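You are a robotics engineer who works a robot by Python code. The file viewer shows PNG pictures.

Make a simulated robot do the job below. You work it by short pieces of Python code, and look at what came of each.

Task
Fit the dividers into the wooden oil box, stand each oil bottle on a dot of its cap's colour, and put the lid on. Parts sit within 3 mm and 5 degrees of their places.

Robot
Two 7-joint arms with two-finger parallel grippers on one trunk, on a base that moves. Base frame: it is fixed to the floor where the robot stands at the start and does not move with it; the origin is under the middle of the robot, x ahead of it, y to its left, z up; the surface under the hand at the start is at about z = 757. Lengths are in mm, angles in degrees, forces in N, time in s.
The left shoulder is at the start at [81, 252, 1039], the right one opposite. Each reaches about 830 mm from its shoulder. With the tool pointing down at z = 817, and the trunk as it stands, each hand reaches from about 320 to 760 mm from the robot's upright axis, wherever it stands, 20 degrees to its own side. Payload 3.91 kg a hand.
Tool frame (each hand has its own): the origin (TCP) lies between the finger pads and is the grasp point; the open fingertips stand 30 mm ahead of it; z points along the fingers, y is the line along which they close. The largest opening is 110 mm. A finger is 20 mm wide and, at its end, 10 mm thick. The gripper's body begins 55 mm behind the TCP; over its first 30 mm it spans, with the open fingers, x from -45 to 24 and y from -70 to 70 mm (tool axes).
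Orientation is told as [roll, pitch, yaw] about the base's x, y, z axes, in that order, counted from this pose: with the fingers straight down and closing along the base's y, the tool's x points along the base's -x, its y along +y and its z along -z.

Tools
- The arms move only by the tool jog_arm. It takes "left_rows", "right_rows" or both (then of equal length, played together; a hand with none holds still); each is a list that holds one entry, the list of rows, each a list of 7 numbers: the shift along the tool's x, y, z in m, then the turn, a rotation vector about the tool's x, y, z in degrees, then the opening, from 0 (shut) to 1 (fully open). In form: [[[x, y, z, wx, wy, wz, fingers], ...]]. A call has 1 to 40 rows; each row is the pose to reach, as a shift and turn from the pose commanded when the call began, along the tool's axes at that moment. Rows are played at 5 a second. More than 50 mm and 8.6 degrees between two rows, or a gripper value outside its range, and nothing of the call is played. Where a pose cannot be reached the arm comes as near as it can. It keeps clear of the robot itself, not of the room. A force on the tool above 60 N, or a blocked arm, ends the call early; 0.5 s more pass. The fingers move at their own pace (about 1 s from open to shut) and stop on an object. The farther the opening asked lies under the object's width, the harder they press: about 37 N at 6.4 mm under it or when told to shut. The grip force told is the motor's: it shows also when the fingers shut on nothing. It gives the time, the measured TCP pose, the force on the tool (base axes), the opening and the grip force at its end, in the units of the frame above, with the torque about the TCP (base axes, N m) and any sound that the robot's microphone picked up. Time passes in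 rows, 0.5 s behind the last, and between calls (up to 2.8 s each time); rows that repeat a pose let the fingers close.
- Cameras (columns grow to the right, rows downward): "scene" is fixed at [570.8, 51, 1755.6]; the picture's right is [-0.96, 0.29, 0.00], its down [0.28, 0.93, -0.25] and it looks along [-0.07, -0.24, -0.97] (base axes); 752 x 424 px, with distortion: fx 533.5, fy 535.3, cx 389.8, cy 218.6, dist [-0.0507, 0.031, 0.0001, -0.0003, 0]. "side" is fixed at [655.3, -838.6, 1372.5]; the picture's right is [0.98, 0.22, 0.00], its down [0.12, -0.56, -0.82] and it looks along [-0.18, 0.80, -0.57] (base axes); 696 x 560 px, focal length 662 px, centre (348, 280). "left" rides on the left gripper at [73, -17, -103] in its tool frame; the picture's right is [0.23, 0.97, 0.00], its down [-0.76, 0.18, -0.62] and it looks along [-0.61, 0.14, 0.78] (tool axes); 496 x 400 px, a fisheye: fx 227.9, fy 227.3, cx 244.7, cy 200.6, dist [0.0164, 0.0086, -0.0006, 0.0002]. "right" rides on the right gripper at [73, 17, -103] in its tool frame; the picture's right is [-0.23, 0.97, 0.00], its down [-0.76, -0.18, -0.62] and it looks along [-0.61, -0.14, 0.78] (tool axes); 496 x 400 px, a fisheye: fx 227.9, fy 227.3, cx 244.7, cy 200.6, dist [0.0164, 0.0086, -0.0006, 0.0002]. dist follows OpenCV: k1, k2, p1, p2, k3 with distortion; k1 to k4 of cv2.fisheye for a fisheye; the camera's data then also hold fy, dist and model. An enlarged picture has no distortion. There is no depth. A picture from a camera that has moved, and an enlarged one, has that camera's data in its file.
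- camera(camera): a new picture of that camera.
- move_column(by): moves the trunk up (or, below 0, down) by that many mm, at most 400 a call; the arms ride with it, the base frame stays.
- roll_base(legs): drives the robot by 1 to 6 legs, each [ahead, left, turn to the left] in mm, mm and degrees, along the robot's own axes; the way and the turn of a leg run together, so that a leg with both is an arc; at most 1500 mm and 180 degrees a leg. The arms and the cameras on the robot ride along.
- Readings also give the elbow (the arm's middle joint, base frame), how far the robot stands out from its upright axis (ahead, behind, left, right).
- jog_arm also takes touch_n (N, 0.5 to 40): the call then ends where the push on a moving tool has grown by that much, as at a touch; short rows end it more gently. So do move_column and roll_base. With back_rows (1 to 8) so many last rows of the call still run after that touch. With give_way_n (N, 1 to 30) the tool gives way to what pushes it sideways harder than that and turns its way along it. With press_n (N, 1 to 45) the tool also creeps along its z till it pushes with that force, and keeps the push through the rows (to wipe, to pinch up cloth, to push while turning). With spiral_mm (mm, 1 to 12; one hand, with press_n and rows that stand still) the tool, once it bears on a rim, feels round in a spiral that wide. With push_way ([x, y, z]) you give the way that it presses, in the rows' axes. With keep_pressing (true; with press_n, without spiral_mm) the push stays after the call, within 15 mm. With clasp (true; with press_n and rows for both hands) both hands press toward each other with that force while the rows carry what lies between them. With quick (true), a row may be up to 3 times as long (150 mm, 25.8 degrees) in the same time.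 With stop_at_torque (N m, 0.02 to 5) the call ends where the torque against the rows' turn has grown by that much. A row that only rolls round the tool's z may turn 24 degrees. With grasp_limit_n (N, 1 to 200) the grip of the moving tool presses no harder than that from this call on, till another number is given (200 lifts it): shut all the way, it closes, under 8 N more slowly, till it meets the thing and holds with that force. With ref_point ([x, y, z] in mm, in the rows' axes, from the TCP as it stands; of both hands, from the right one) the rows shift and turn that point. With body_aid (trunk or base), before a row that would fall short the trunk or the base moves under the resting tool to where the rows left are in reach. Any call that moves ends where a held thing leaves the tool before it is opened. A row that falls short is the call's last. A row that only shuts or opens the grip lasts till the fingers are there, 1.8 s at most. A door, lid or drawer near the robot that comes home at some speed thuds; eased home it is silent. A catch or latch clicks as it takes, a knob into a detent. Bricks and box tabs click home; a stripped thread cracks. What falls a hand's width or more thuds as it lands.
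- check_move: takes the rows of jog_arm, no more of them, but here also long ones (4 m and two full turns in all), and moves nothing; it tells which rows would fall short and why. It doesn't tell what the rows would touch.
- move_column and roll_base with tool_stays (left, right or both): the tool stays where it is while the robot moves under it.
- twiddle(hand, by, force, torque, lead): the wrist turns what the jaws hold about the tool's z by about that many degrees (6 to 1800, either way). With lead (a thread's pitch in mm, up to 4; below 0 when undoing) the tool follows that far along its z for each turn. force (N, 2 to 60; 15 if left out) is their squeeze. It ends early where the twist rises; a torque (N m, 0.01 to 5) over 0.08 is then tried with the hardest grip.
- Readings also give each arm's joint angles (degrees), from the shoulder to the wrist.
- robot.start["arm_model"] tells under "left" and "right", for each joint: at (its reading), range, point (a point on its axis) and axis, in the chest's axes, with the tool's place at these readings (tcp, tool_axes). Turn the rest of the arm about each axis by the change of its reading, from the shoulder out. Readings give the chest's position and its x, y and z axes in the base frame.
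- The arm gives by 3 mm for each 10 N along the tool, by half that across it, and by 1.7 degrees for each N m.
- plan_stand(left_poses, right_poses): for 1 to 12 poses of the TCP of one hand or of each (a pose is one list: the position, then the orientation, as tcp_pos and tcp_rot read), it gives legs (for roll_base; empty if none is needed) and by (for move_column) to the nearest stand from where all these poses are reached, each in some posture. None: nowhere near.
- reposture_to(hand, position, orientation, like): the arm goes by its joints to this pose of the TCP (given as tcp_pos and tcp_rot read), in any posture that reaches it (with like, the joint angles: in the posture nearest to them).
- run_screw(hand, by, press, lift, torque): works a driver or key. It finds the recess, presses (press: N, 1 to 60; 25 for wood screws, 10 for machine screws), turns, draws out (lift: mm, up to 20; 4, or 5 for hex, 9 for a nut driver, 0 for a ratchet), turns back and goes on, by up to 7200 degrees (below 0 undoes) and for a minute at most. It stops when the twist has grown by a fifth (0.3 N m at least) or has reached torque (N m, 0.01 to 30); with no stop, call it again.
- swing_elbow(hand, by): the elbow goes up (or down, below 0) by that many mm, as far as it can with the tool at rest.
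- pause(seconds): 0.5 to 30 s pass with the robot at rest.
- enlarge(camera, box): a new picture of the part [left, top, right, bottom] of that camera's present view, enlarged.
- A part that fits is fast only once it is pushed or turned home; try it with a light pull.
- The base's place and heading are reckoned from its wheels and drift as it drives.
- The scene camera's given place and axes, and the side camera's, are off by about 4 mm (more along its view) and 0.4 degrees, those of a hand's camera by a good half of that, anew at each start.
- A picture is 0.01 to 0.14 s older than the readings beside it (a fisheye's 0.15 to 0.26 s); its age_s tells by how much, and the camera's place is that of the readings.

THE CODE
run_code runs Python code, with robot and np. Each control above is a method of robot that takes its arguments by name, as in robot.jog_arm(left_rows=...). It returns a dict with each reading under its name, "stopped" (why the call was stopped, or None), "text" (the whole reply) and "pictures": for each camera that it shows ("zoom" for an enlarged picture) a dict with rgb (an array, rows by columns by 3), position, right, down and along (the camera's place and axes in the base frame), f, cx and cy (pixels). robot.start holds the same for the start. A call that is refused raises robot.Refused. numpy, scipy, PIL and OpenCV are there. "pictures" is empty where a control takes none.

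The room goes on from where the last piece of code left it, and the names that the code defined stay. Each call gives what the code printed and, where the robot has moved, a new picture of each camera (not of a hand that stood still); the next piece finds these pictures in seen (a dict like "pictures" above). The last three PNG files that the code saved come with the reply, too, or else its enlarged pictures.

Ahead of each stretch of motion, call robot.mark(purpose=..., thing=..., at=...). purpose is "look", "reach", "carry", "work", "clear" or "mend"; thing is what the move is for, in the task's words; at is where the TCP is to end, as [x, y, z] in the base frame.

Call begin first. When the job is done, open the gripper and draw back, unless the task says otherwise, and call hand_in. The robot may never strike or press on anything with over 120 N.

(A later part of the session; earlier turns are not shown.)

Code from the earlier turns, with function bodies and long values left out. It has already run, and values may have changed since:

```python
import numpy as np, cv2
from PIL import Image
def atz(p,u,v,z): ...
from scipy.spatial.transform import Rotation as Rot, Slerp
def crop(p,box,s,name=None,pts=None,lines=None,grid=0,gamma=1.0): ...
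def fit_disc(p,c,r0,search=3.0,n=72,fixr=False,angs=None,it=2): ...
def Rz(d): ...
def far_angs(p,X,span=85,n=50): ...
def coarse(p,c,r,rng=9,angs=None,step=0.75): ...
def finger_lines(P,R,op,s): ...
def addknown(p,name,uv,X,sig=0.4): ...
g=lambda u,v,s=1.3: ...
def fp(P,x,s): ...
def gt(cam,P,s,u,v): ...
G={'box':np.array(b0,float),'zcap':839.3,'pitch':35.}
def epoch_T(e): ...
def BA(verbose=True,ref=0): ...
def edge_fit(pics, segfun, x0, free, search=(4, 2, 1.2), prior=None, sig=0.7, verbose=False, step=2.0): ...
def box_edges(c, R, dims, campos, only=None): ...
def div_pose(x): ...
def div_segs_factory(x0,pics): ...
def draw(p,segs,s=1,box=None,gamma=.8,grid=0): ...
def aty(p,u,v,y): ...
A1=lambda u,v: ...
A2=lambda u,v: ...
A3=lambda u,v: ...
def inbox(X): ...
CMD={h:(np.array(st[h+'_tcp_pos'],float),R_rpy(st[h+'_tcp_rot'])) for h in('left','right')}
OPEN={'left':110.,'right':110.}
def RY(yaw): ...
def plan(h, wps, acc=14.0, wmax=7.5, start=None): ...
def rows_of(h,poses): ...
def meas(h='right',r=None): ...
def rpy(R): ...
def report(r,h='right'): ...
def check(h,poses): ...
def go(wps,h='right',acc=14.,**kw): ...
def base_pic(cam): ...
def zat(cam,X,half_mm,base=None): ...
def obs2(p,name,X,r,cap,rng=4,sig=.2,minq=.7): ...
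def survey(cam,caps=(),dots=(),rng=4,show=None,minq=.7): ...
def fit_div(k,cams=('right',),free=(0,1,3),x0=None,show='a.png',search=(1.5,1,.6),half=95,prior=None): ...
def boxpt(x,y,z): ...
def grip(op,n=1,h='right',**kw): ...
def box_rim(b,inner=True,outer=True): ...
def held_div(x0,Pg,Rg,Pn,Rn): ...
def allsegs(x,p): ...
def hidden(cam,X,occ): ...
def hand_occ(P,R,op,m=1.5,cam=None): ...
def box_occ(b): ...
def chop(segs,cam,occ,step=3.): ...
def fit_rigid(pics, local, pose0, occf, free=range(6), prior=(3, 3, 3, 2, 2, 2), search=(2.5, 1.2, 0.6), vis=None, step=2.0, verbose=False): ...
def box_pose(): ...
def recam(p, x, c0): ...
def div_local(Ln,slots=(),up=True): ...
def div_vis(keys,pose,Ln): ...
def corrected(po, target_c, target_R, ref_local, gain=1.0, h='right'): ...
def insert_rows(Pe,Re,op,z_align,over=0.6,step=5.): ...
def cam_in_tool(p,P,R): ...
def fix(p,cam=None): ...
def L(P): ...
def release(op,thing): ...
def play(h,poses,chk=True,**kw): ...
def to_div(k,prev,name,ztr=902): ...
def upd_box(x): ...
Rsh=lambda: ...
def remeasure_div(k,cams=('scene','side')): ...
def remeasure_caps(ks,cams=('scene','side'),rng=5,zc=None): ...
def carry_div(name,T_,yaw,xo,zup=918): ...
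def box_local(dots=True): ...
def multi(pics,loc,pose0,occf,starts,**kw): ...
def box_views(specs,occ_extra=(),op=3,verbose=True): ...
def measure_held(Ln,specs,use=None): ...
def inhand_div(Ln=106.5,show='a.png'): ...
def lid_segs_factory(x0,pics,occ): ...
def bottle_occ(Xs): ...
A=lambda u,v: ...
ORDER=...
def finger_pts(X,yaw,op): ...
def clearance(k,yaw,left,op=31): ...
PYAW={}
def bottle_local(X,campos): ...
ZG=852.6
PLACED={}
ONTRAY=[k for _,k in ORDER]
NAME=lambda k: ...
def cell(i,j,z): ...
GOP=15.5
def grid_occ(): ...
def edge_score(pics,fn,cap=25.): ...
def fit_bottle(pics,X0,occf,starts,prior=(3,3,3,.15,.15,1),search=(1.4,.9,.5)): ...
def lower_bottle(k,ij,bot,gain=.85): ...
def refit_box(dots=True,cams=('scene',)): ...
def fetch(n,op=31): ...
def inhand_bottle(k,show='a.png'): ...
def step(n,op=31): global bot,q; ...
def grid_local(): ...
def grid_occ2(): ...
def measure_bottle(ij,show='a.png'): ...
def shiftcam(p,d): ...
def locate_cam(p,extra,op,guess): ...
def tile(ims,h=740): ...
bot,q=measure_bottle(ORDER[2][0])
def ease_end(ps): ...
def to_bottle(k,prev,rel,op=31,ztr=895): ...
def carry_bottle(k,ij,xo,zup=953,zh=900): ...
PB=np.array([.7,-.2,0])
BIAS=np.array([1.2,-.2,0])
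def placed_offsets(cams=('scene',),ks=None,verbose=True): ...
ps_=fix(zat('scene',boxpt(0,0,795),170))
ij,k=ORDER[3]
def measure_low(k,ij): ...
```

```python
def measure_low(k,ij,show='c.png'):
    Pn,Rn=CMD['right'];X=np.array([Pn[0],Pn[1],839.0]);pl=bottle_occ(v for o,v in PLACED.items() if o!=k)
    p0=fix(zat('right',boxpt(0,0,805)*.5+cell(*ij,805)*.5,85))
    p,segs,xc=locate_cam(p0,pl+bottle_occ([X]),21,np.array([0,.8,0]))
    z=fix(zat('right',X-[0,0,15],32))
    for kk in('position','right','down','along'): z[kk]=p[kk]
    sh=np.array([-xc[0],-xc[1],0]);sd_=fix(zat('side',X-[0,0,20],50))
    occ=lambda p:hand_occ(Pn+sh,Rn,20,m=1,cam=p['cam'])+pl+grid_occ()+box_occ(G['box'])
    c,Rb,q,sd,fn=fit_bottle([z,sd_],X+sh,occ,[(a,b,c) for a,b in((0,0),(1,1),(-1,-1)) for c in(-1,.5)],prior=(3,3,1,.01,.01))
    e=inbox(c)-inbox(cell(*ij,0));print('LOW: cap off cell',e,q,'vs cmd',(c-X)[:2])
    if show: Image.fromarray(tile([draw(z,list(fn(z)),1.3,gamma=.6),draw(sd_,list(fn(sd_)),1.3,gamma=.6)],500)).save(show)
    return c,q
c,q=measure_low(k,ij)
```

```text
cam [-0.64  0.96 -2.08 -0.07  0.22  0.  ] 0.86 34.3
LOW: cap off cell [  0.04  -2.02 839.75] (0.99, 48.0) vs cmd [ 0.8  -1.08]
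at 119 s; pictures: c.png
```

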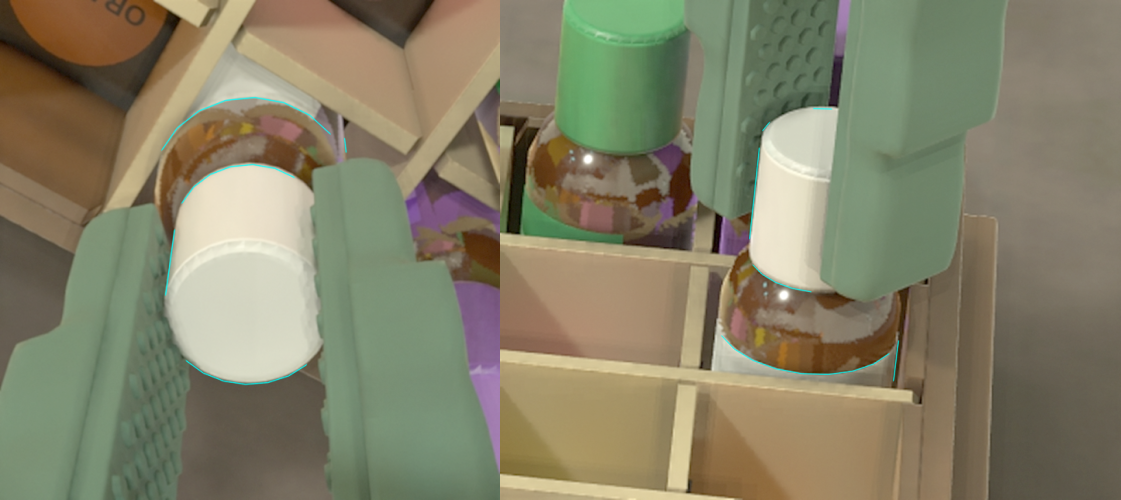

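```python
def centre_bottle(k,ij,c,gain=.8):
    P,R=CMD['right'];d=(cell(*ij,0)-c)*[gain,gain,0]
    robot.mark(purpose='carry',thing=NAME(k)+' onto the middle of its dot',at=L(P+d))
    return play('right',[(P+d*.6+[0,0,1.2],R,GOP),(P+d+[0,0,.6],R,GOP)],chk=False)
r=centre_bottle(k,ij,c)
def lower_bottle(k,ij,bot):
    P,R=CMD['right'];C=cell(*ij,0)[:2];h=bot[:2]-P[:2];assert np.linalg.norm(h)<4
    a=C-(0.8*h+[0,-.3]);b=C-(0.4*h+[.3,-1.35]);ze=P[2]-(bot[2]-765.5)
    ps=insert_rows(np.array([*a,ze]),R,GOP,P[2]-4,over=1.0);z0=P[2]-10;z1=ze+8
    ps=[(np.r_[p[0][:2]+(b-a)*np.clip((z0-p[0][2])/(z0-z1),0,1),p[0][2]],p[1],p[2]) for p in ps]
    robot.mark(purpose='carry',thing=NAME(k)+' onto its dot',at=L(ps[-1][0]))
    r=play('right',ps,touch_n=4);print('   aimed z',round(ze,1),'got',round(CMD['right'][0][2],1),'h',h)
    ok=CMD['right'][0][2]<ze+3
    if ok: PLACED[k]=cell(*ij,839.3)
    return ok
def fetch(n,op=31):
    ij,k=ORDER[n];prev=ORDER[n-1][1]
    to_bottle(k,NAME(prev),28,op=op)
    xo,q=inhand_bottle(k,show=None);assert q[0]>.75 and np.linalg.norm(xo[:2])<3.5,(xo,q)
    x,qb,pics=refit_box()
    if qb>.8 and np.linalg.norm(x[:2])<2: upd_box(x)
    placed_offsets(ks=list(PLACED)[-4:])
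    Image.fromarray(draw(pics[0],box_rim(G['box']),1.5,gamma=.6,box=[150,0,620,424])).save('b.png')
    carry_bottle(k,ij,xo)
    return measure_bottle(ij)
PB=np.array([0,0,0.]);BIAS=np.array([.9,0,0])
bot,q=fetch(4,op=29)
```

```text
t 119.8 stop: None | pos [638.2  39.  852.2] rot [-0.2, 0.0, 46.7] | meas-cmd [-0.64 -0.5  -0.22] [-0.14 -0.15 -0.01] 
   F [-0.4, -0.8, 1.0] M [-0.04, -0.05, 0.01] open 19.8 grip 21.5 q [118.9, 2.7, -88.4, 72.3, 86.2, -90.4, 22.8] base [88.8, -3.3, -0.1] chest [153.6, -0.9, 1072.4]
t 120.4 stop: None | pos [638.3  39.7 851.7] rot [-0.2, -0.1, 46.8] | meas-cmd [-0.54  0.2  -0.72] [-0.06 -0.21  0.09] 
   F [0.5, 0.1, 0.3] M [0.0, 0.03, -0.01] open 27.7 grip 0.1 q [118.9, 2.7, -88.4, 72.6, 86.1, -90.4, 23.0] base [88.8, -3.3, -0.1] chest [153.6, -1.0, 1072.4]
t 123.6 stop: None | pos [ 491.5 -174.1  852.7] rot [0.4, 0.0, 1.5] | meas-cmd [0.26 0.37 0.1 ] [ 0.4   0.01 -0.1 ] 
   F [-0.3, 0.3, 1.1] M [0.01, 0.01, 0.01] open 27.7 grip 0.1 q [118.9, 46.8, -89.2, 128.9, 87.1, -89.9, 80.4] base [88.8, -3.3, -0.1] chest [155.1, -0.3, 1069.2]
cap offset [-1.66 -2.03 -2.98] (0.97, 45.8) [0.18 0.07 0.29]
box shift [-0.01 -0.09 -0.01] 0.9
{('purple2', 'scene'): [-0.7, -1.2], ('green2', 'scene'): [1.5, -0.6], ('yellow2', 'scene'): [1.2, -2.2], ('white2', 'scene'): [-1.1, 0.5]}
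t 124.7 stop: None | pos [ 488.6 -177.2  853.3] rot [0.4, 0.0, 1.5] | meas-cmd [-0.97 -0.7   0.7 ] [ 0.4   0.01 -0.1 ] 
   F [-0.3, -0.3, -0.1] M [-0.02, 0.01, -0.02] open 19.4 grip 22.0 q [118.8, 47.5, -89.1, 129.5, 87.0, -89.9, 80.3] base [88.8, -3.3, -0.1] chest [155.1, -0.2, 1069.2]
t 128.6 stop: None | pos [604.9  38.3 899.8] rot [0.0, -0.1, 46.9] | meas-cmd [ 0.17  0.62 -0.2 ] [ 0.07 -0.07  0.19] 
   F [-0.4, 0.1, -0.9] M [0.02, -0.01, -0.02] open 19.4 grip 21.1 q [122.7, 5.3, -86.1, 81.7, 89.9, -93.8, 29.6] base [88.8, -3.3, -0.1] chest [153.4, 0.4, 1073.5]
cam [-1.84 -0.04 -0.44 -0.14 -0.41  0.03] 0.85 35.1
in hand [ 0.79  0.34 -2.08] (0.93, 43.4) hand cam only [  3.22   0.08 811.39] 
bottom off cell [  1.27   0.51 813.2 ] tilt [0.73 0.56] (0.75, 41.5)
at 129 s; pictures: scene, right, side, b.png, a.png
```

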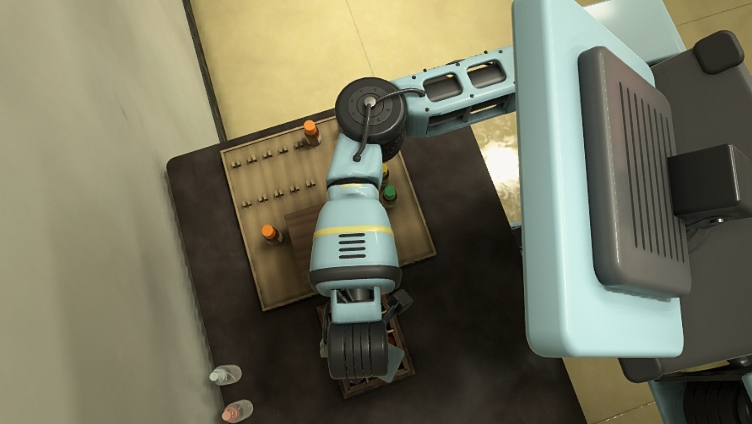

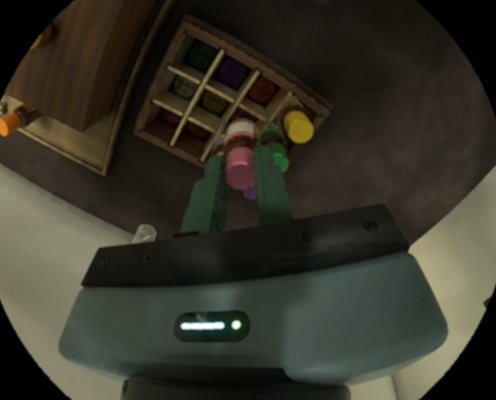

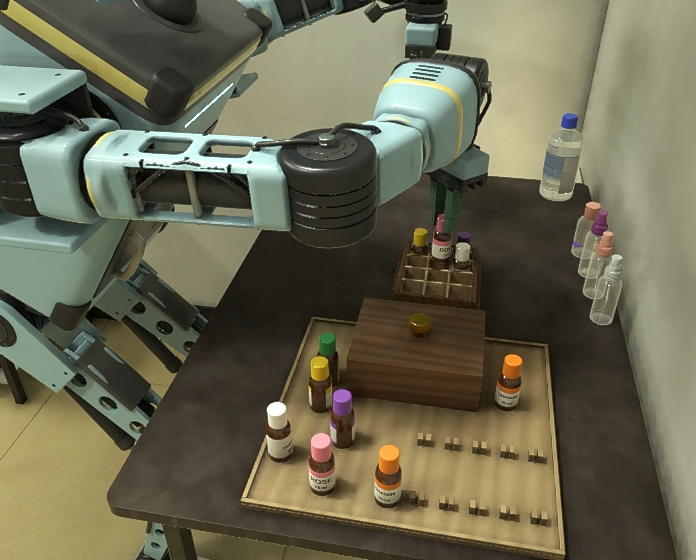

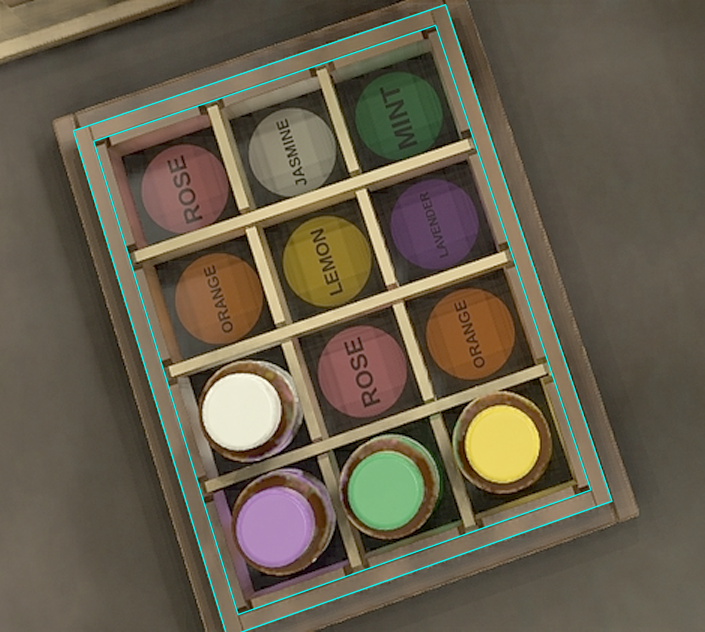

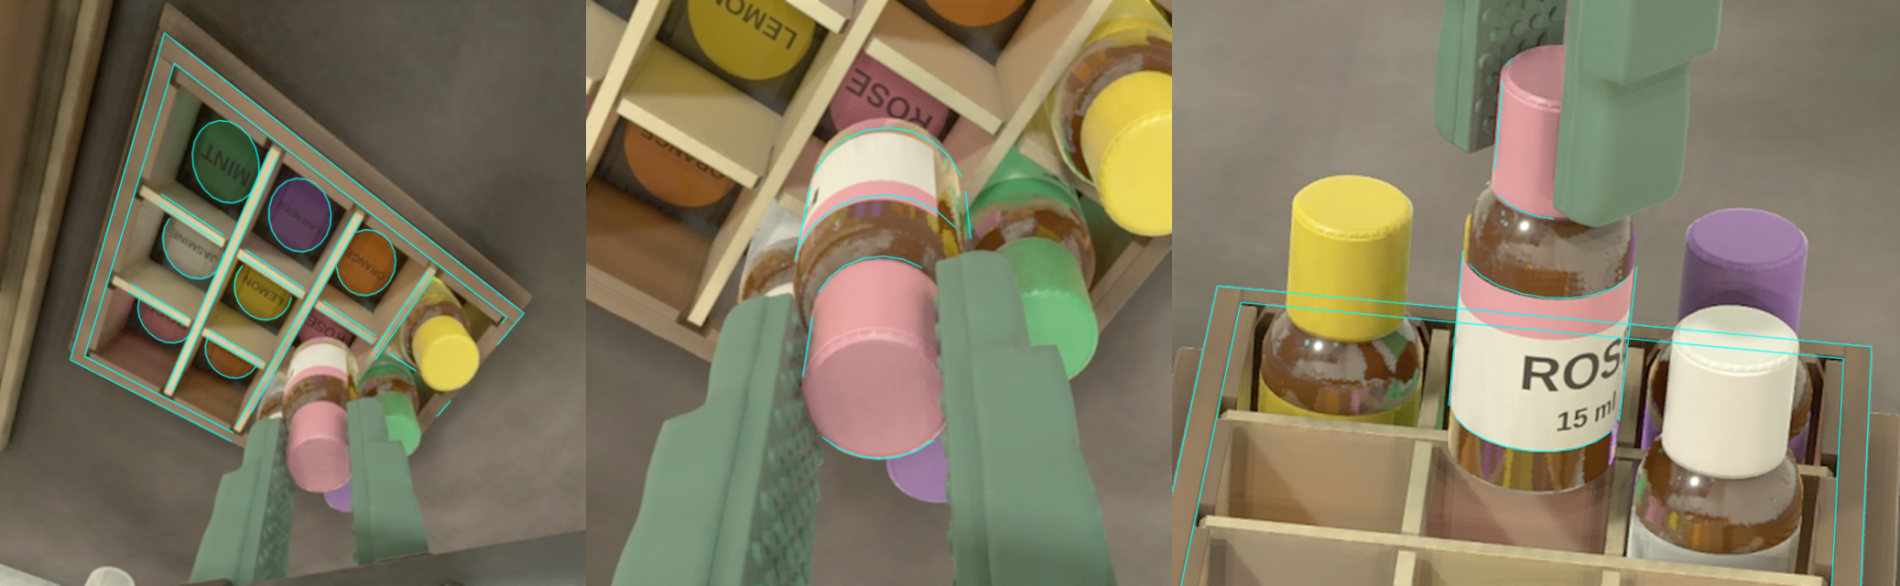

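```python
def step(n,op=31):
    global bot,q
    ij,k=ORDER[n]
    if not lower_bottle(k,ij,bot): print('STOPPED HIGH');return
    c,ql=measure_low(k,ij)
    e=np.linalg.norm((c-cell(*ij,0))[:2])
    if abs(c[2]-839.5)>1.8 or ql[0]<.8: print('CHECK');return
    if e>1.9: centre_bottle(k,ij,c,.65)
    if n+1<len(ORDER): bot,q=fetch(n+1,op)
bot=bot+[.3,-.4,0]
step(4)
```

```text
t 131.3 stop: None | pos [603.   39.5 851.4] rot [0.0, -0.1, 46.9] | meas-cmd [-0.81  0.52  0.1 ] [ 0.07 -0.07  0.19] 
   F [0.3, 0.8, 1.9] M [-0.03, 0.05, -0.01] open 19.4 grip 21.9 q [118.2, 5.4, -88.5, 82.1, 85.9, -90.5, 29.9] base [88.8, -3.3, -0.1] chest [153.1, 0.3, 1073.5]
   aimed z 852.3 got 851.3 h [1.55 0.15]
cam [-0.06  0.43 -2.27 -0.26 -0.09 -0.12] 0.83 33.7
LOW: cap off cell [ -0.81   1.23 839.43] (0.86, 44.0) vs cmd [ 0.07 -0.09]
t 132.1 stop: None | pos [604.6  38.5 851.9] rot [0.0, -0.1, 46.9] | meas-cmd [ 0.79 -0.48  0.6 ] [ 0.07 -0.07  0.19] 
   F [0.0, -1.2, -0.6] M [0.0, 0.04, 0.01] open 27.7 grip 0.1 q [118.1, 5.3, -88.5, 82.1, 85.8, -90.4, 29.9] base [88.8, -3.3, -0.1] chest [153.3, 0.3, 1073.5]
t 135.4 stop: None | pos [ 715.6 -210.3  853.3] rot [0.1, 0.0, 46.9] | meas-cmd [-1.22 -0.97  0.7 ] [0.07 0.07 0.3 ] 
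   F [0.5, -0.6, -0.7] M [0.0, 0.0, -0.04] open 30.7 grip 0.1 q [117.1, 30.6, -86.0, 73.4, 85.7, -90.3, -4.2] base [88.8, -3.3, -0.1] chest [152.6, -0.4, 1076.9]
cap offset [ 1.55  0.87 -3.64] (0.94, 43.2) [0.14 0.08 0.24]
box shift [0.02 0.09 0.  ] 0.9
{('green2', 'scene'): [1.0, -1.0], ('yellow2', 'scene'): [1.2, -2.0], ('white2', 'scene'): [-1.2, 0.5], ('pink2', 'scene'): [-0.9, 1.5]}
t 136.5 stop: None | pos [ 718.  -207.9  853.1] rot [0.0, 0.0, 46.9] | meas-cmd [-0.37  0.56  0.5 ] [0.  0.  0.3] 
   F [-0.7, -0.4, -0.2] M [-0.03, 0.02, 0.0] open 20.0 grip 21.3 q [117.1, 30.1, -86.0, 72.8, 85.6, -90.3, -4.3] base [88.8, -3.3, -0.1] chest [152.6, -0.5, 1076.9]
t 140.1 stop: None | pos [571.4  37.3 900.1] rot [0.1, 0.0, 46.9] | meas-cmd [1.53 0.56 0.1 ] [0.07 0.07 0.19] 
   F [-0.1, 0.1, -0.7] M [-0.01, -0.03, 0.0] open 20.0 grip 21.8 q [123.4, 7.1, -86.6, 90.0, 91.2, -93.4, 36.2] base [88.8, -3.3, -0.1] chest [152.2, -0.1, 1073.1]
cam [-1.18 -0.69 -2.73 -0.21 -0.19 -0.1 ] 0.86 35.2
in hand [-0.14 -0.63 -2.41] (0.98, 48.8) hand cam only [  1.29  -0.34 813.5 ] 
bottom off cell [  0.35  -0.34 813.4 ] tilt [-0.07  0.91] (0.82, 39.6)
at 140 s; pictures: scene, right, side, c.png, b.png, a.png
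```

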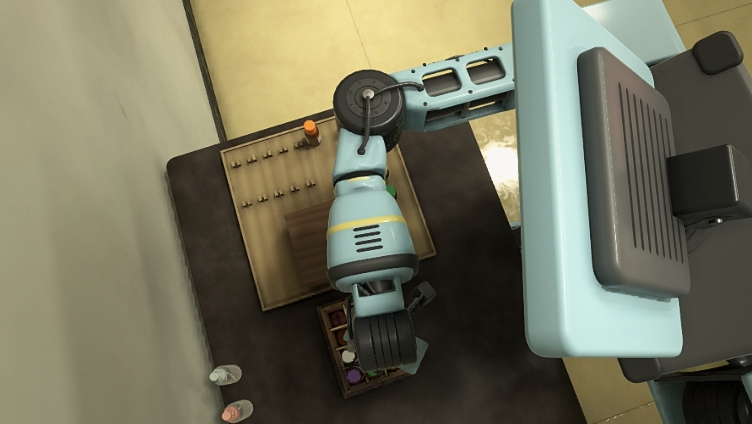

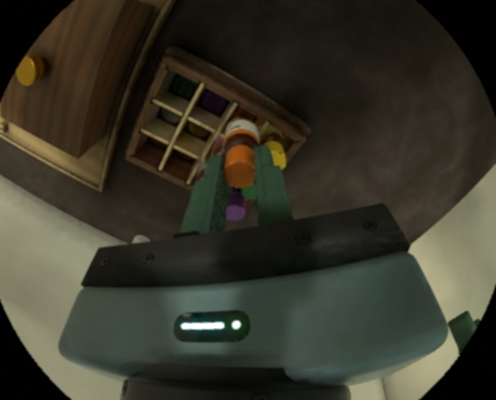

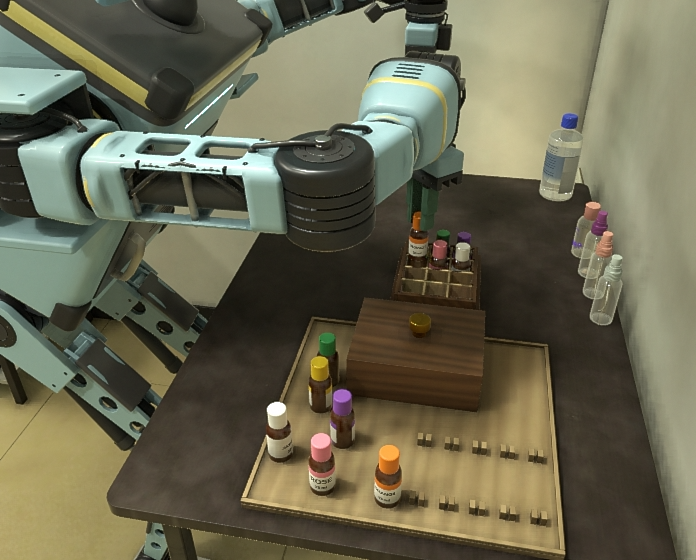

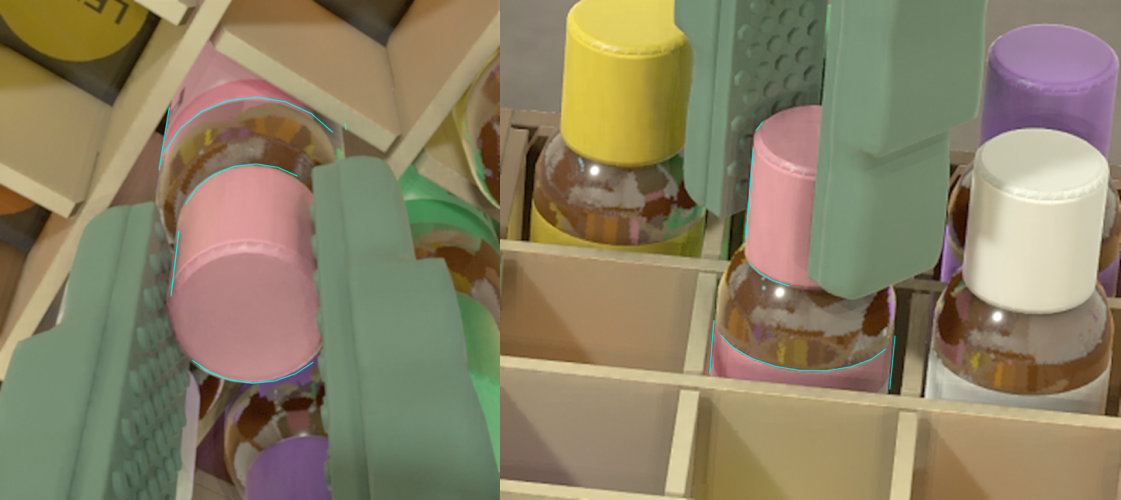

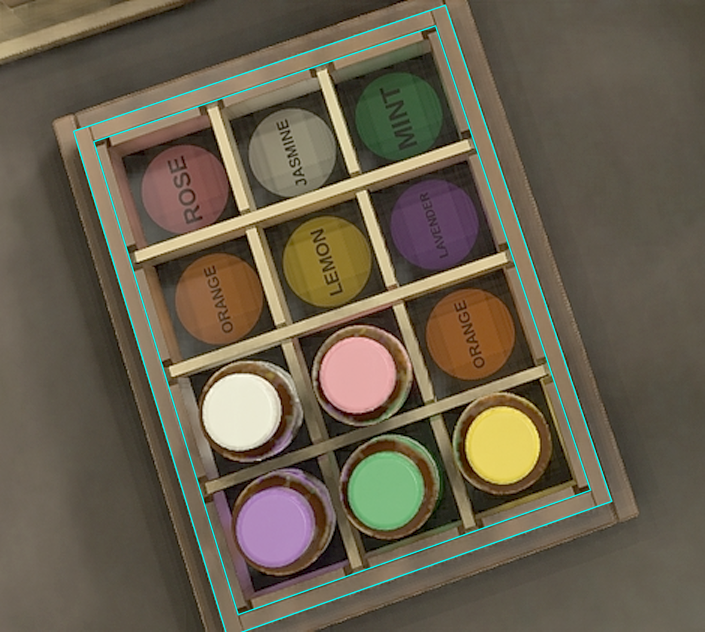

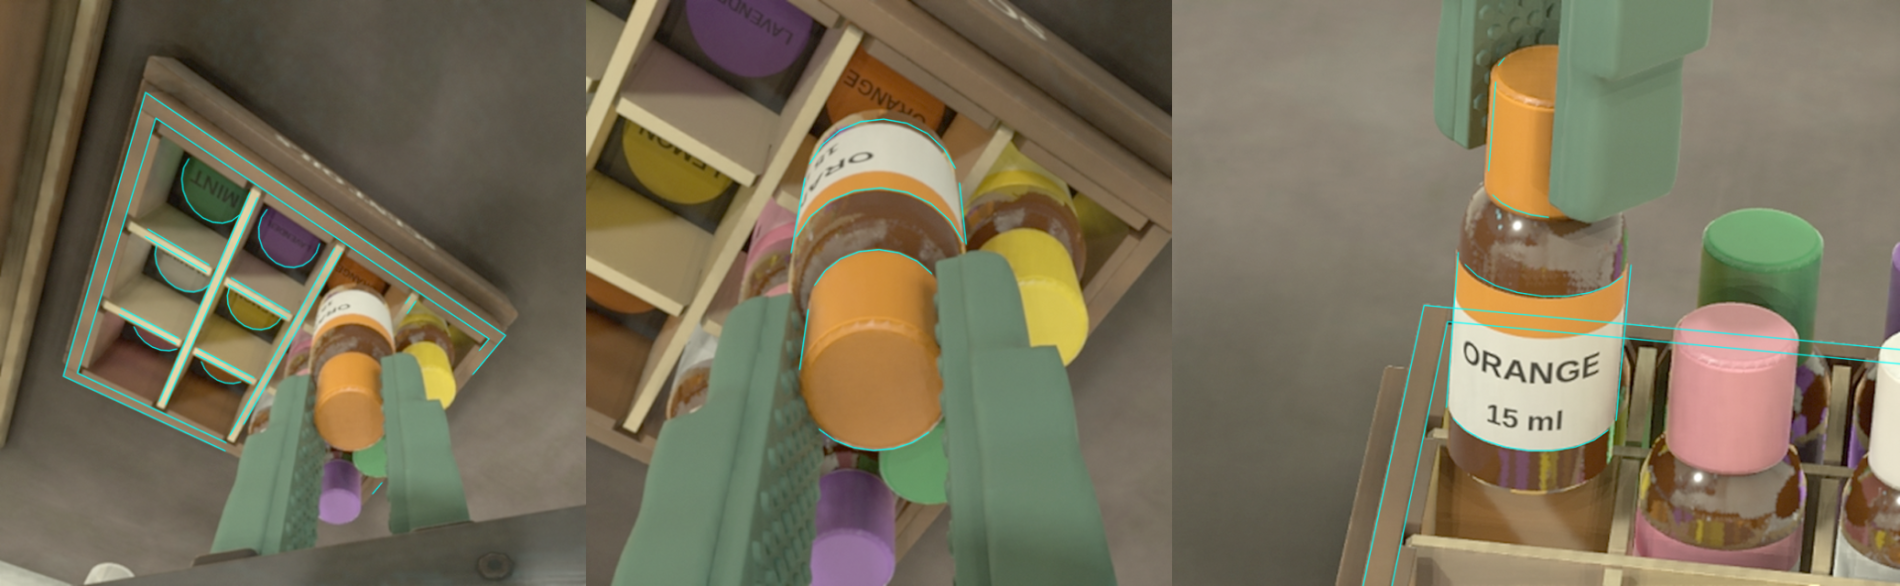

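```python
FB=np.array([.1,-.8])
def lower_bottle(k,ij,bot):
    P,R=CMD['right'];C=cell(*ij,0)[:2];h=bot[:2]-P[:2];assert np.linalg.norm(h)<4
    a=C-(0.75*h+FB*.3);b=C-(0.35*h+FB);ze=P[2]-(bot[2]-765.5)
    ps=insert_rows(np.array([*a,ze]),R,GOP,P[2]-4,over=1.0);z0=P[2]-10;z1=ze+8
    ps=[(np.r_[p[0][:2]+(b-a)*np.clip((z0-p[0][2])/(z0-z1),0,1),p[0][2]],p[1],p[2]) for p in ps]
    robot.mark(purpose='carry',thing=NAME(k)+' onto its dot',at=L(ps[-1][0]))
    r=play('right',ps,touch_n=4);print('   aimed z',round(ze,1),'got',round(CMD['right'][0][2],1),'h',h)
    ok=CMD['right'][0][2]<ze+3
    if ok: PLACED[k]=cell(*ij,839.3)
    return ok
step(5)
```

```text
t 143.3 stop: stopped in row 12 (right hand): the force on the tool changed by as much as was asked; the commanded pose now lies on the row's line, as far along as the tool got | pos [569.2  37.7 853.4] rot [0.1, 0.0, 46.9] | meas-cmd [-0.44  0.05  2.3 ] [0.07 0.07 0.19] 
   F [0.4, 0.1, 0.6] M [-0.03, 0.0, -0.02] open 20.0 grip 21.9 q [118.9, 7.1, -89.4, 90.4, 86.7, -90.1, 36.5] base [88.8, -3.3, -0.1] chest [152.1, -0.1, 1073.1]
   CMD now [569.64  37.65 853.4 ]
   aimed z 852.1 got 853.4 h [ 0.36 -0.33]
cam [ 0.14 -0.42 -0.05 -0.38 -0.12 -0.22] 0.83 33.1
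LOW: cap off cell [ -1.07   0.38 839.44] (0.84, 43.4) vs cmd [-0.86 -0.57]
t 143.8 stop: None | pos [569.2  37.7 853.3] rot [0.0, 0.0, 46.9] | meas-cmd [-0.44  0.05 -0.1 ] [0.   0.   0.19] 
   F [0.5, 0.1, 0.7] M [0.0, 0.02, -0.01] open 27.6 grip 0.1 q [118.9, 7.1, -89.4, 90.4, 86.7, -90.1, 36.5] base [88.8, -3.3, -0.1] chest [152.1, -0.1, 1073.1]
t 147.6 stop: None | pos [ 595.  -379.1  853.1] rot [-0.2, 0.1, 46.6] | meas-cmd [0.68 1.36 0.5 ] [-0.21 -0.08  0.  ] 
   F [-0.3, -0.5, -0.4] M [-0.03, 0.0, 0.04] open 30.8 grip 0.0 q [114.1, 65.5, -83.9, 103.4, 86.4, -89.7, -8.9] base [88.8, -3.3, -0.1] chest [152.7, -0.9, 1076.2]
cap offset [ 0.98 -2.2  -4.06] (0.98, 47.6) [0.13 0.08 0.23]
box shift [ 0.01 -0.06 -0.02] 0.91
{('yellow2', 'scene'): [1.2, -1.9], ('white2', 'scene'): [-1.2, 0.5], ('pink2', 'scene'): [-0.9, 1.5], ('orange2', 'scene'): [-1.2, 0.5]}
t 148.5 stop: None | pos [ 595.  -381.6  852.9] rot [-0.2, 0.1, 46.6] | meas-cmd [-0.3   1.06  0.3 ] [-0.21 -0.08  0.  ] 
   F [0.9, 0.0, -0.2] M [0.03, 0.0, -0.01] open 19.5 grip 21.5 q [114.1, 65.7, -83.9, 103.2, 86.4, -89.7, -9.3] base [88.8, -3.3, -0.1] chest [152.8, -0.9, 1076.2]
t 152.8 stop: None | pos [640.7   5.5 899.8] rot [-0.2, 0.1, 46.6] | meas-cmd [ 0.02  1.64 -0.2 ] [-0.21 -0.08 -0.09] 
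   F [0.2, 0.8, -0.4] M [-0.01, -0.02, 0.03] open 19.5 grip 21.2 q [123.8, 8.3, -87.1, 77.5, 90.7, -93.5, 22.6] base [88.8, -3.3, -0.1] chest [153.1, 0.3, 1071.9]
cam [-0.84 -0.22 -2.39 -0.12  0.13  0.14] 0.87 34.2
in hand [-0.43 -0.97 -2.32] (0.95, 48.1) hand cam only [  0.15  -1.01 813.11] 
bottom off cell [ -1.65  -0.8  814.01] tilt [0.24 1.14] (0.83, 37.9)
at 153 s; pictures: scene, right, side, c.png, b.png, a.png
```

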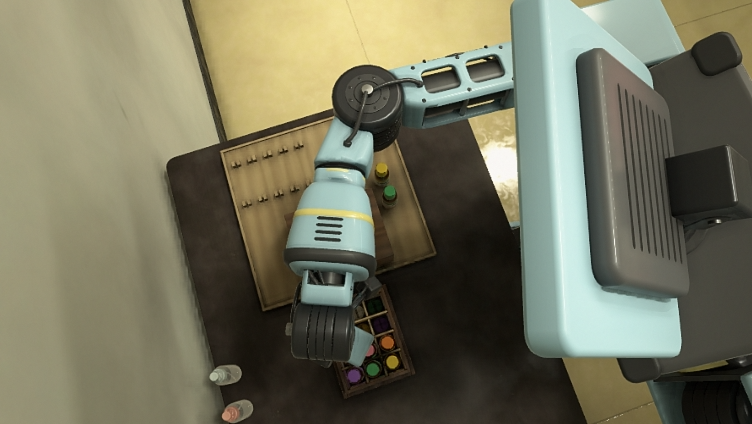

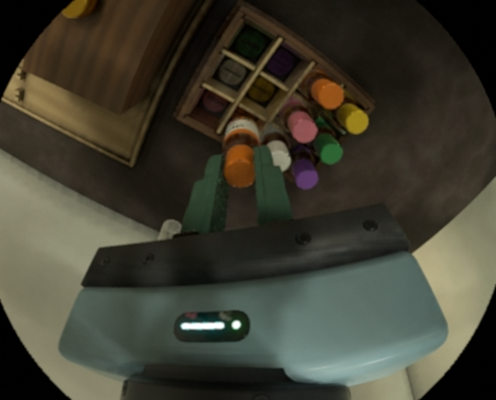

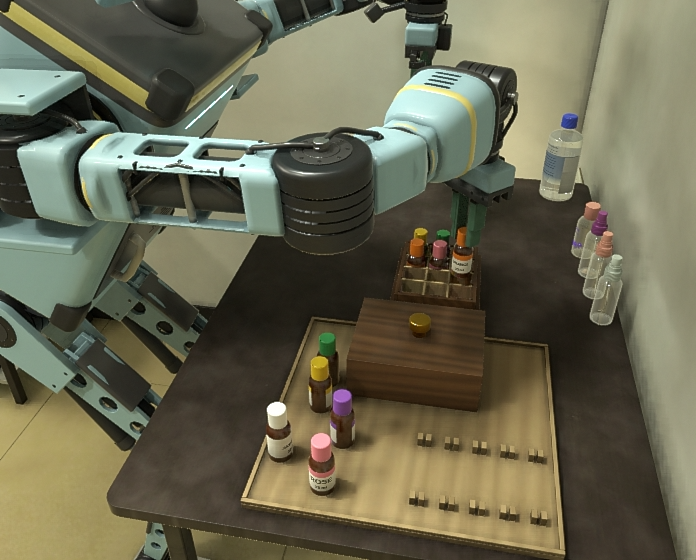

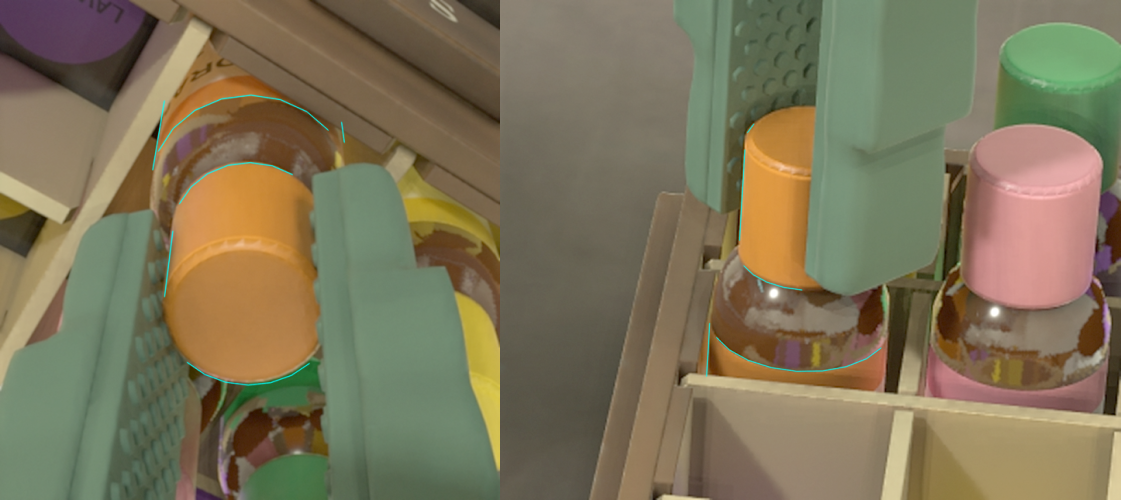

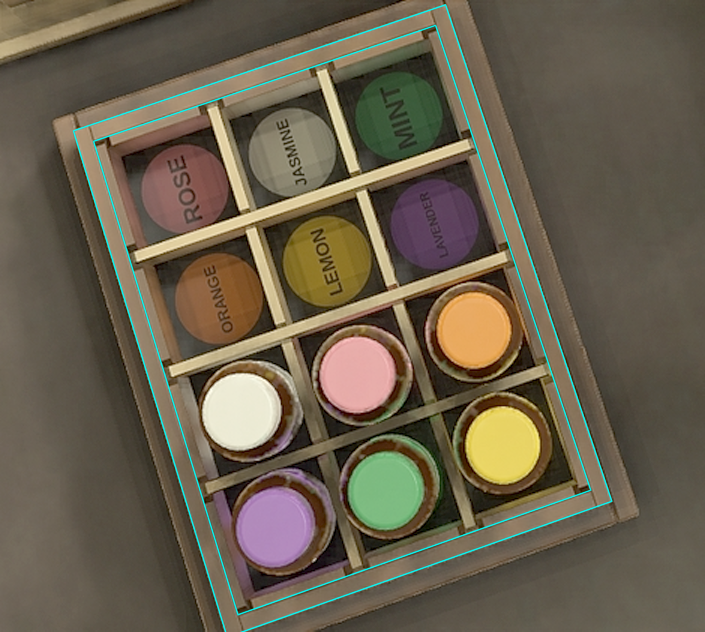

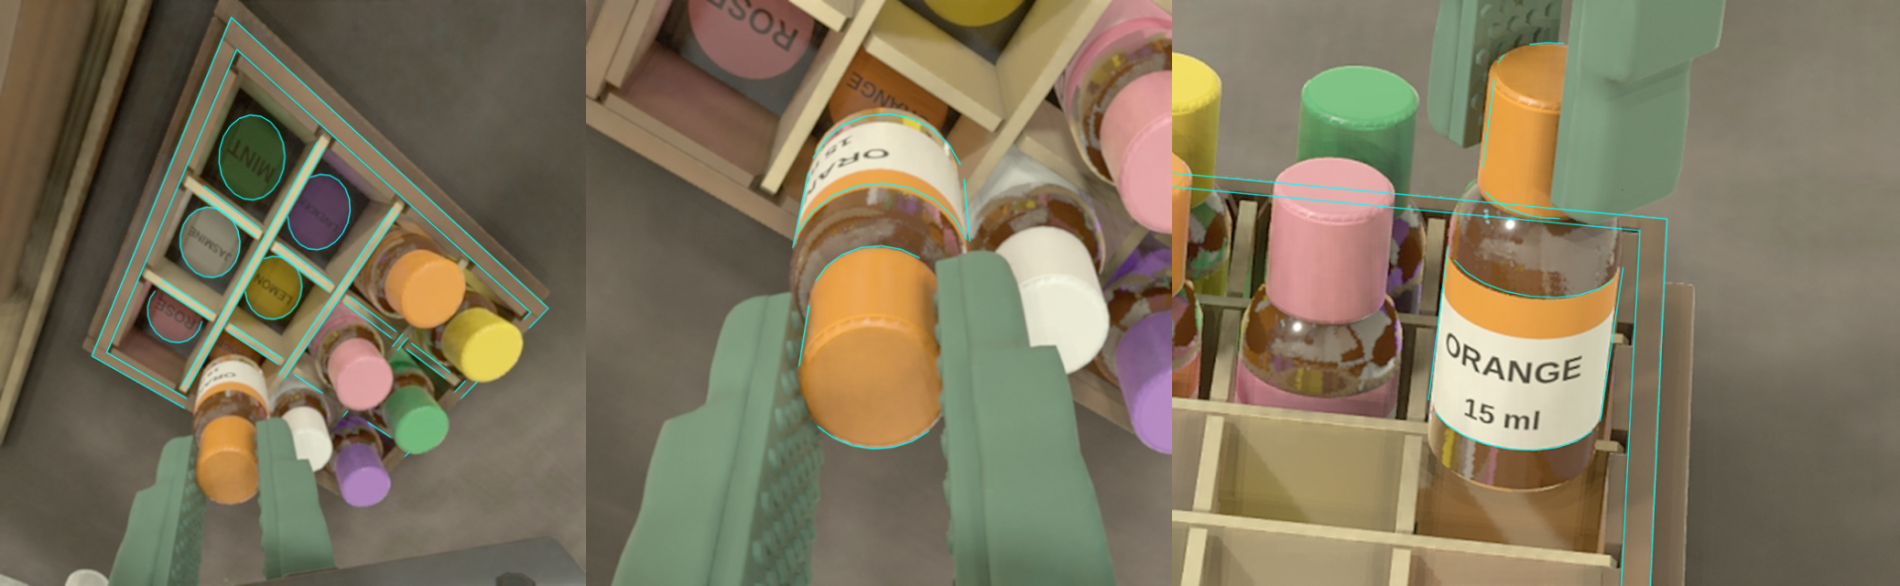

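```python
FB=np.array([-.3,-1.1]);BIAS=np.array([.5,-.6,0])
step(6)
```

```text
t 155.9 stop: stopped in row 12 (right hand): the force on the tool changed by as much as was asked; the commanded pose now lies on the row's line, as far along as the tool got | pos [641.8   6.7 852.9] rot [-0.2, 0.1, 46.6] | meas-cmd [0.25 1.45 2.41] [-0.21 -0.08 -0.09] 
   F [0.2, 0.3, 0.7] M [-0.07, 0.0, -0.03] open 19.5 grip 21.6 q [119.3, 8.0, -89.0, 77.1, 86.8, -90.1, 22.4] base [88.8, -3.3, -0.1] chest [153.0, 0.2, 1071.9]
   CMD now [641.55   5.25 852.9 ]
   aimed z 851.5 got 852.9 h [-1.63 -0.85]
cam [ 0.05 -0.48 -0.85 -0.1   0.21  0.06] 0.88 34.1
LOW: cap off cell [  0.02   1.04 839.36] (0.88, 47.2) vs cmd [-0.88 -0.36]
t 156.5 stop: None | pos [641.7   6.7 852.8] rot [-0.2, 0.1, 46.6] | meas-cmd [ 0.15  1.45 -0.1 ] [-0.21 -0.08 -0.09] 
   F [-0.2, 0.1, 0.2] M [-0.02, -0.05, -0.01] open 27.4 grip 0.1 q [119.3, 8.0, -89.0, 77.1, 86.8, -90.1, 22.4] base [88.8, -3.3, -0.1] chest [153.1, 0.2, 1071.9]
t 159.8 stop: None | pos [ 488.5 -261.3  852.8] rot [0.3, 0.0, 46.6] | meas-cmd [-1.05  0.53  0.2 ] [0.21 0.22 0.  ] 
   F [-0.3, -0.4, -0.1] M [-0.01, 0.02, -0.01] open 30.6 grip 0.0 q [115.7, 63.1, -86.2, 131.2, 86.4, -90.2, 21.4] base [88.8, -3.3, -0.1] chest [153.1, 0.2, 1071.8]
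cap offset [ 1.51 -0.96 -2.35] (0.95, 43.4) [0.15 0.09 0.27]
box shift [ 0.03  0.07 -0.02] 0.9
{('white2', 'scene'): [-1.2, 0.5], ('pink2', 'scene'): [-0.9, 1.5], ('orange2', 'scene'): [-1.3, 0.4], ('orange1', 'scene'): [-0.0, 1.1]}
t 160.8 stop: None | pos [ 490.6 -261.4  852.2] rot [0.0, 0.1, 46.6] | meas-cmd [-0.46  1.39 -0.4 ] [-0.07  0.07  0.  ] 
   F [-0.6, 0.0, 2.9] M [-0.02, -0.01, 0.0] open 19.8 grip 21.5 q [115.6, 62.8, -86.2, 130.8, 86.3, -90.4, 21.4] base [88.8, -3.3, -0.1] chest [152.9, 0.3, 1071.8]
t 164.5 stop: None | pos [605.1   2.7 898.8] rot [0.1, -0.2, 46.5] | meas-cmd [-0.72 -0.2  -1.2 ] [ 0.21 -0.06 -0.17] 
   F [-0.1, 0.5, -0.6] M [0.04, 0.04, 0.01] open 19.7 grip 21.1 q [123.2, 11.2, -86.6, 87.2, 90.7, -93.5, 29.5] base [88.8, -3.3, -0.1] chest [153.7, -0.4, 1073.1]
cam [-0.58 -0.27 -0.57 -0.39 -0.3   0.24] 0.88 33.7
in hand [1.25 2.27 0.03] (0.82, 30.4) hand cam only [  2.25   1.9  813.48] 
bottom off cell [  1.26   0.11 815.69] tilt [-1.35  0.02] (0.74, 24.7)
at 165 s; pictures: scene, right, side, c.png, b.png, a.png
```

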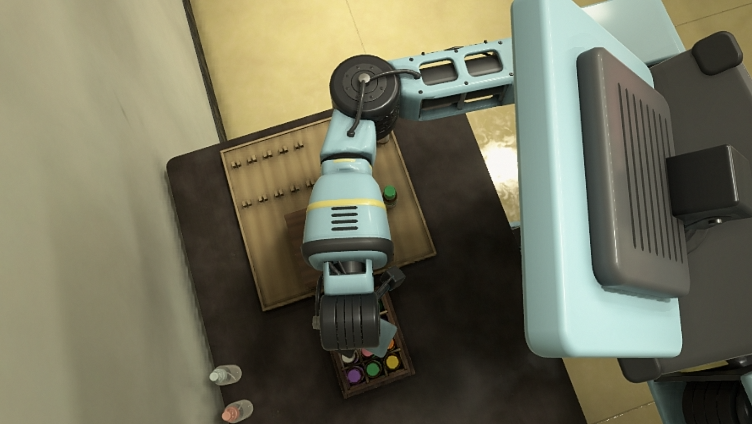

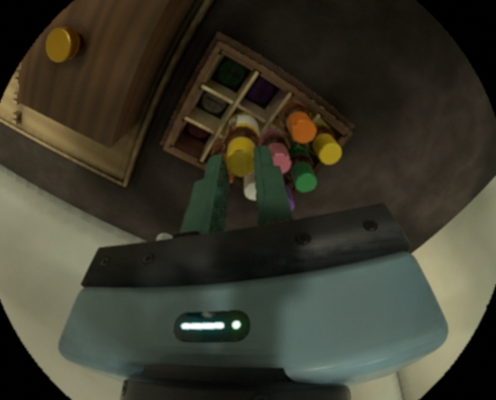

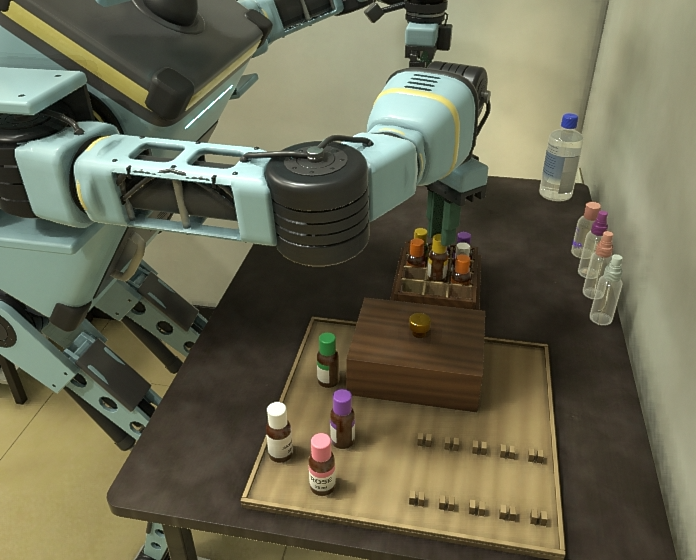

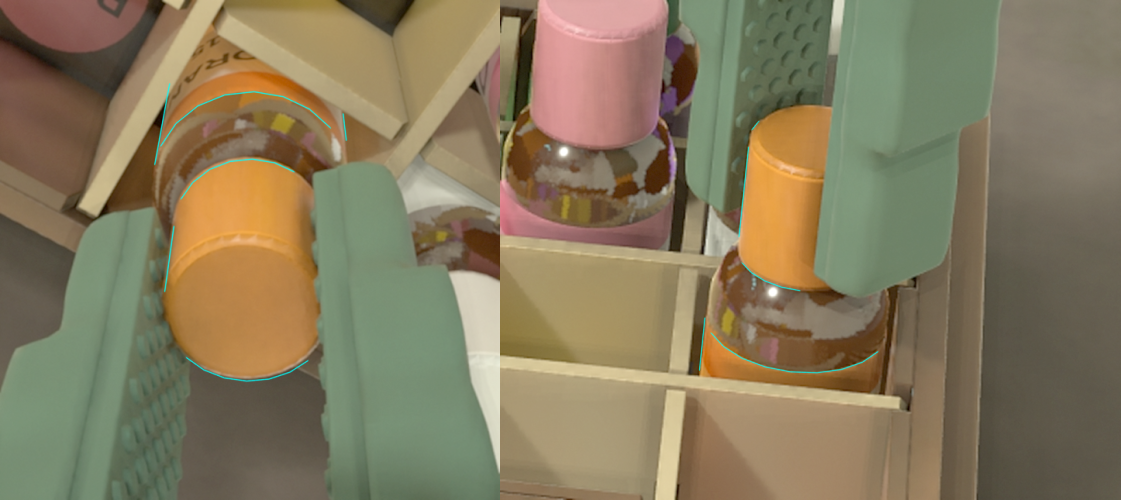

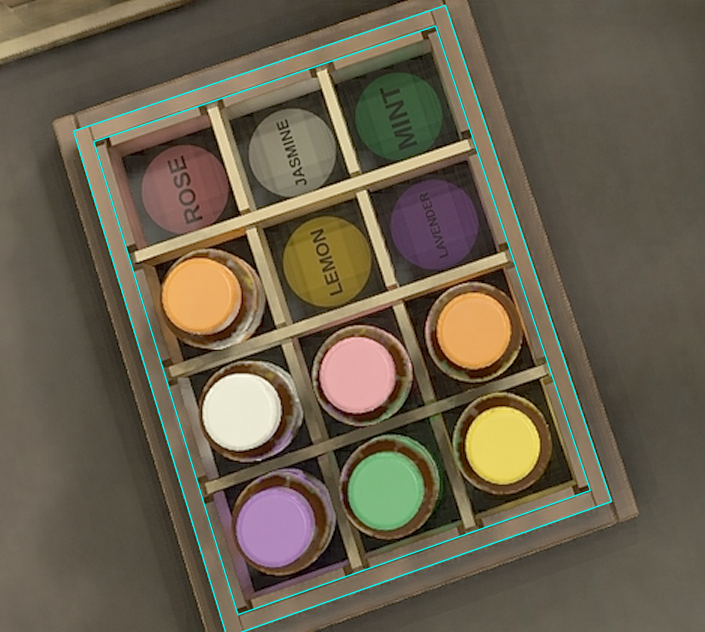

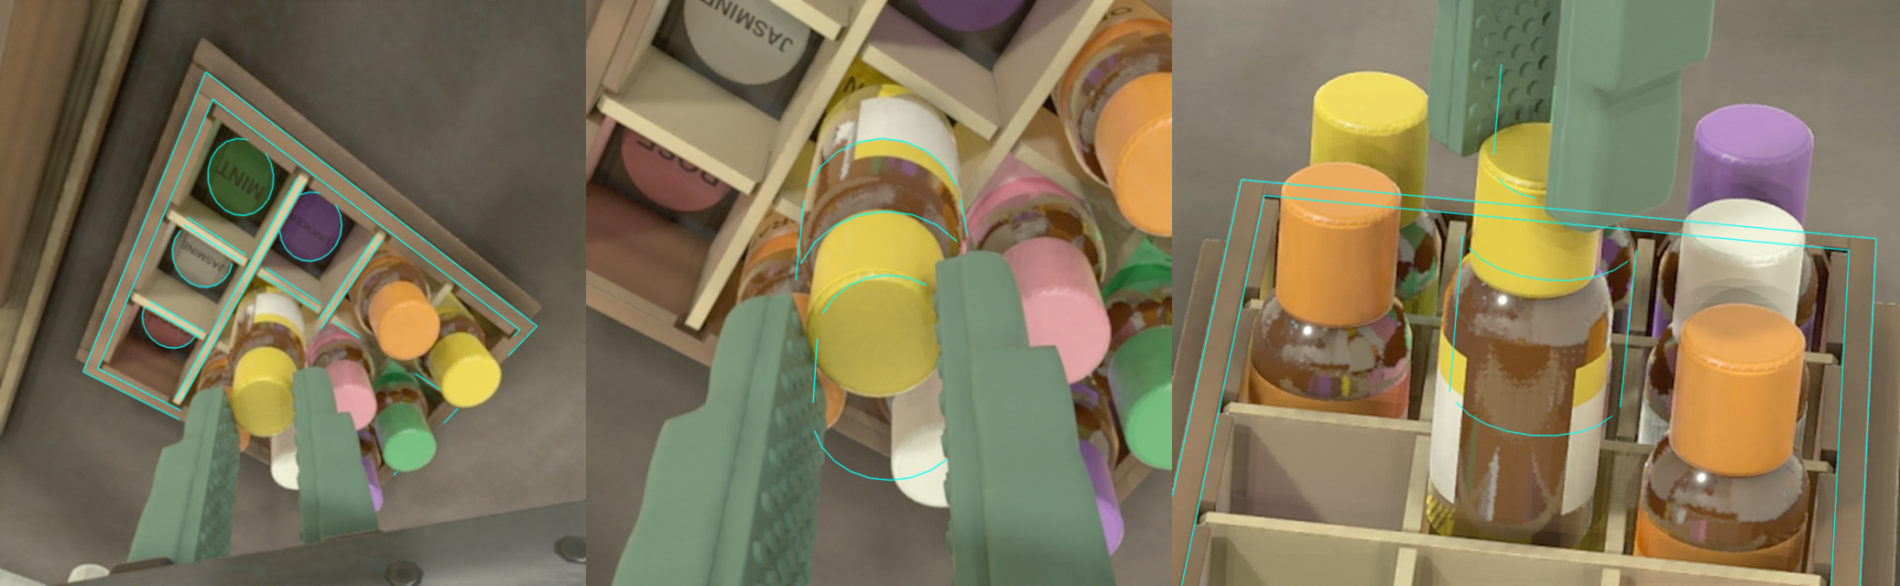

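```python
ij,k=ORDER[7];Pn,Rn=CMD['right'];pl=bottle_occ(PLACED.values())
p0=fix(zat('right',boxpt(0,0,805)*.5+cell(*ij,815)*.5,95));X=np.array([Pn[0],Pn[1],872.])
p,segs,xc=locate_cam(p0,pl+bottle_occ([X]),21,np.zeros(3))
z=fix(zat('right',X-[0,0,25],42))
for kk in('position','right','down','along'): z[kk]=p[kk]
sd_=fix(zat('side',X-[0,0,32],62))
occ=lambda p:hand_occ(Pn,Rn,20,m=1,cam=p['cam'])+pl+grid_occ()
c,Rb,qq,sd,fn=fit_bottle([z,sd_],X,occ,[(a,b,c) for a,b in((0,0),(1.5,0),(-1.5,0),(0,1.5),(0,-1.5)) for c in(-3,-1.5,0,1.5)],prior=(3,3,3,3,3))
print('top',inbox(c)-inbox(cell(*ij,0)),'bottom',inbox(c+Rb@[0,0,-74])-inbox(cell(*ij,0)),'tilt',np.degrees(Rot.from_matrix(Rb).as_rotvec()),qq)
Image.fromarray(tile([draw(z,list(fn(z)),1.5,gamma=.6),draw(sd_,list(fn(sd_)),1.5,gamma=.6)],800)).save('a.png')
lf=zat('left',X-[0,0,20],50);Image.fromarray(crop(lf,[0,0,496,496],1.6,gamma=.6)).save('b.png')
remeasure_caps(ONTRAY)
```

```text
cam [-0.58 -0.27 -0.55 -0.41 -0.29  0.25] 0.86 34.0
top [ -0.34  -1.51 872.83] bottom [ -1.59   0.2  798.86] tilt [1.3  1.01 0.  ] (0.82, 34.3)
purple1 [ 528.14 -310.92  839.59] moved [[-0.0, -0.0]]
pink1 [ 520.65 -379.79  839.6 ] moved [[-0.0, -0.1]]
white1 [ 461.83 -345.69  839.61] moved [[0.0, -0.0]]
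green1 [ 487.5  -215.26  839.59] moved [[0.1, 0.1], [-0.1, -0.1]]
at 165 s; pictures: a.png, b.png
```

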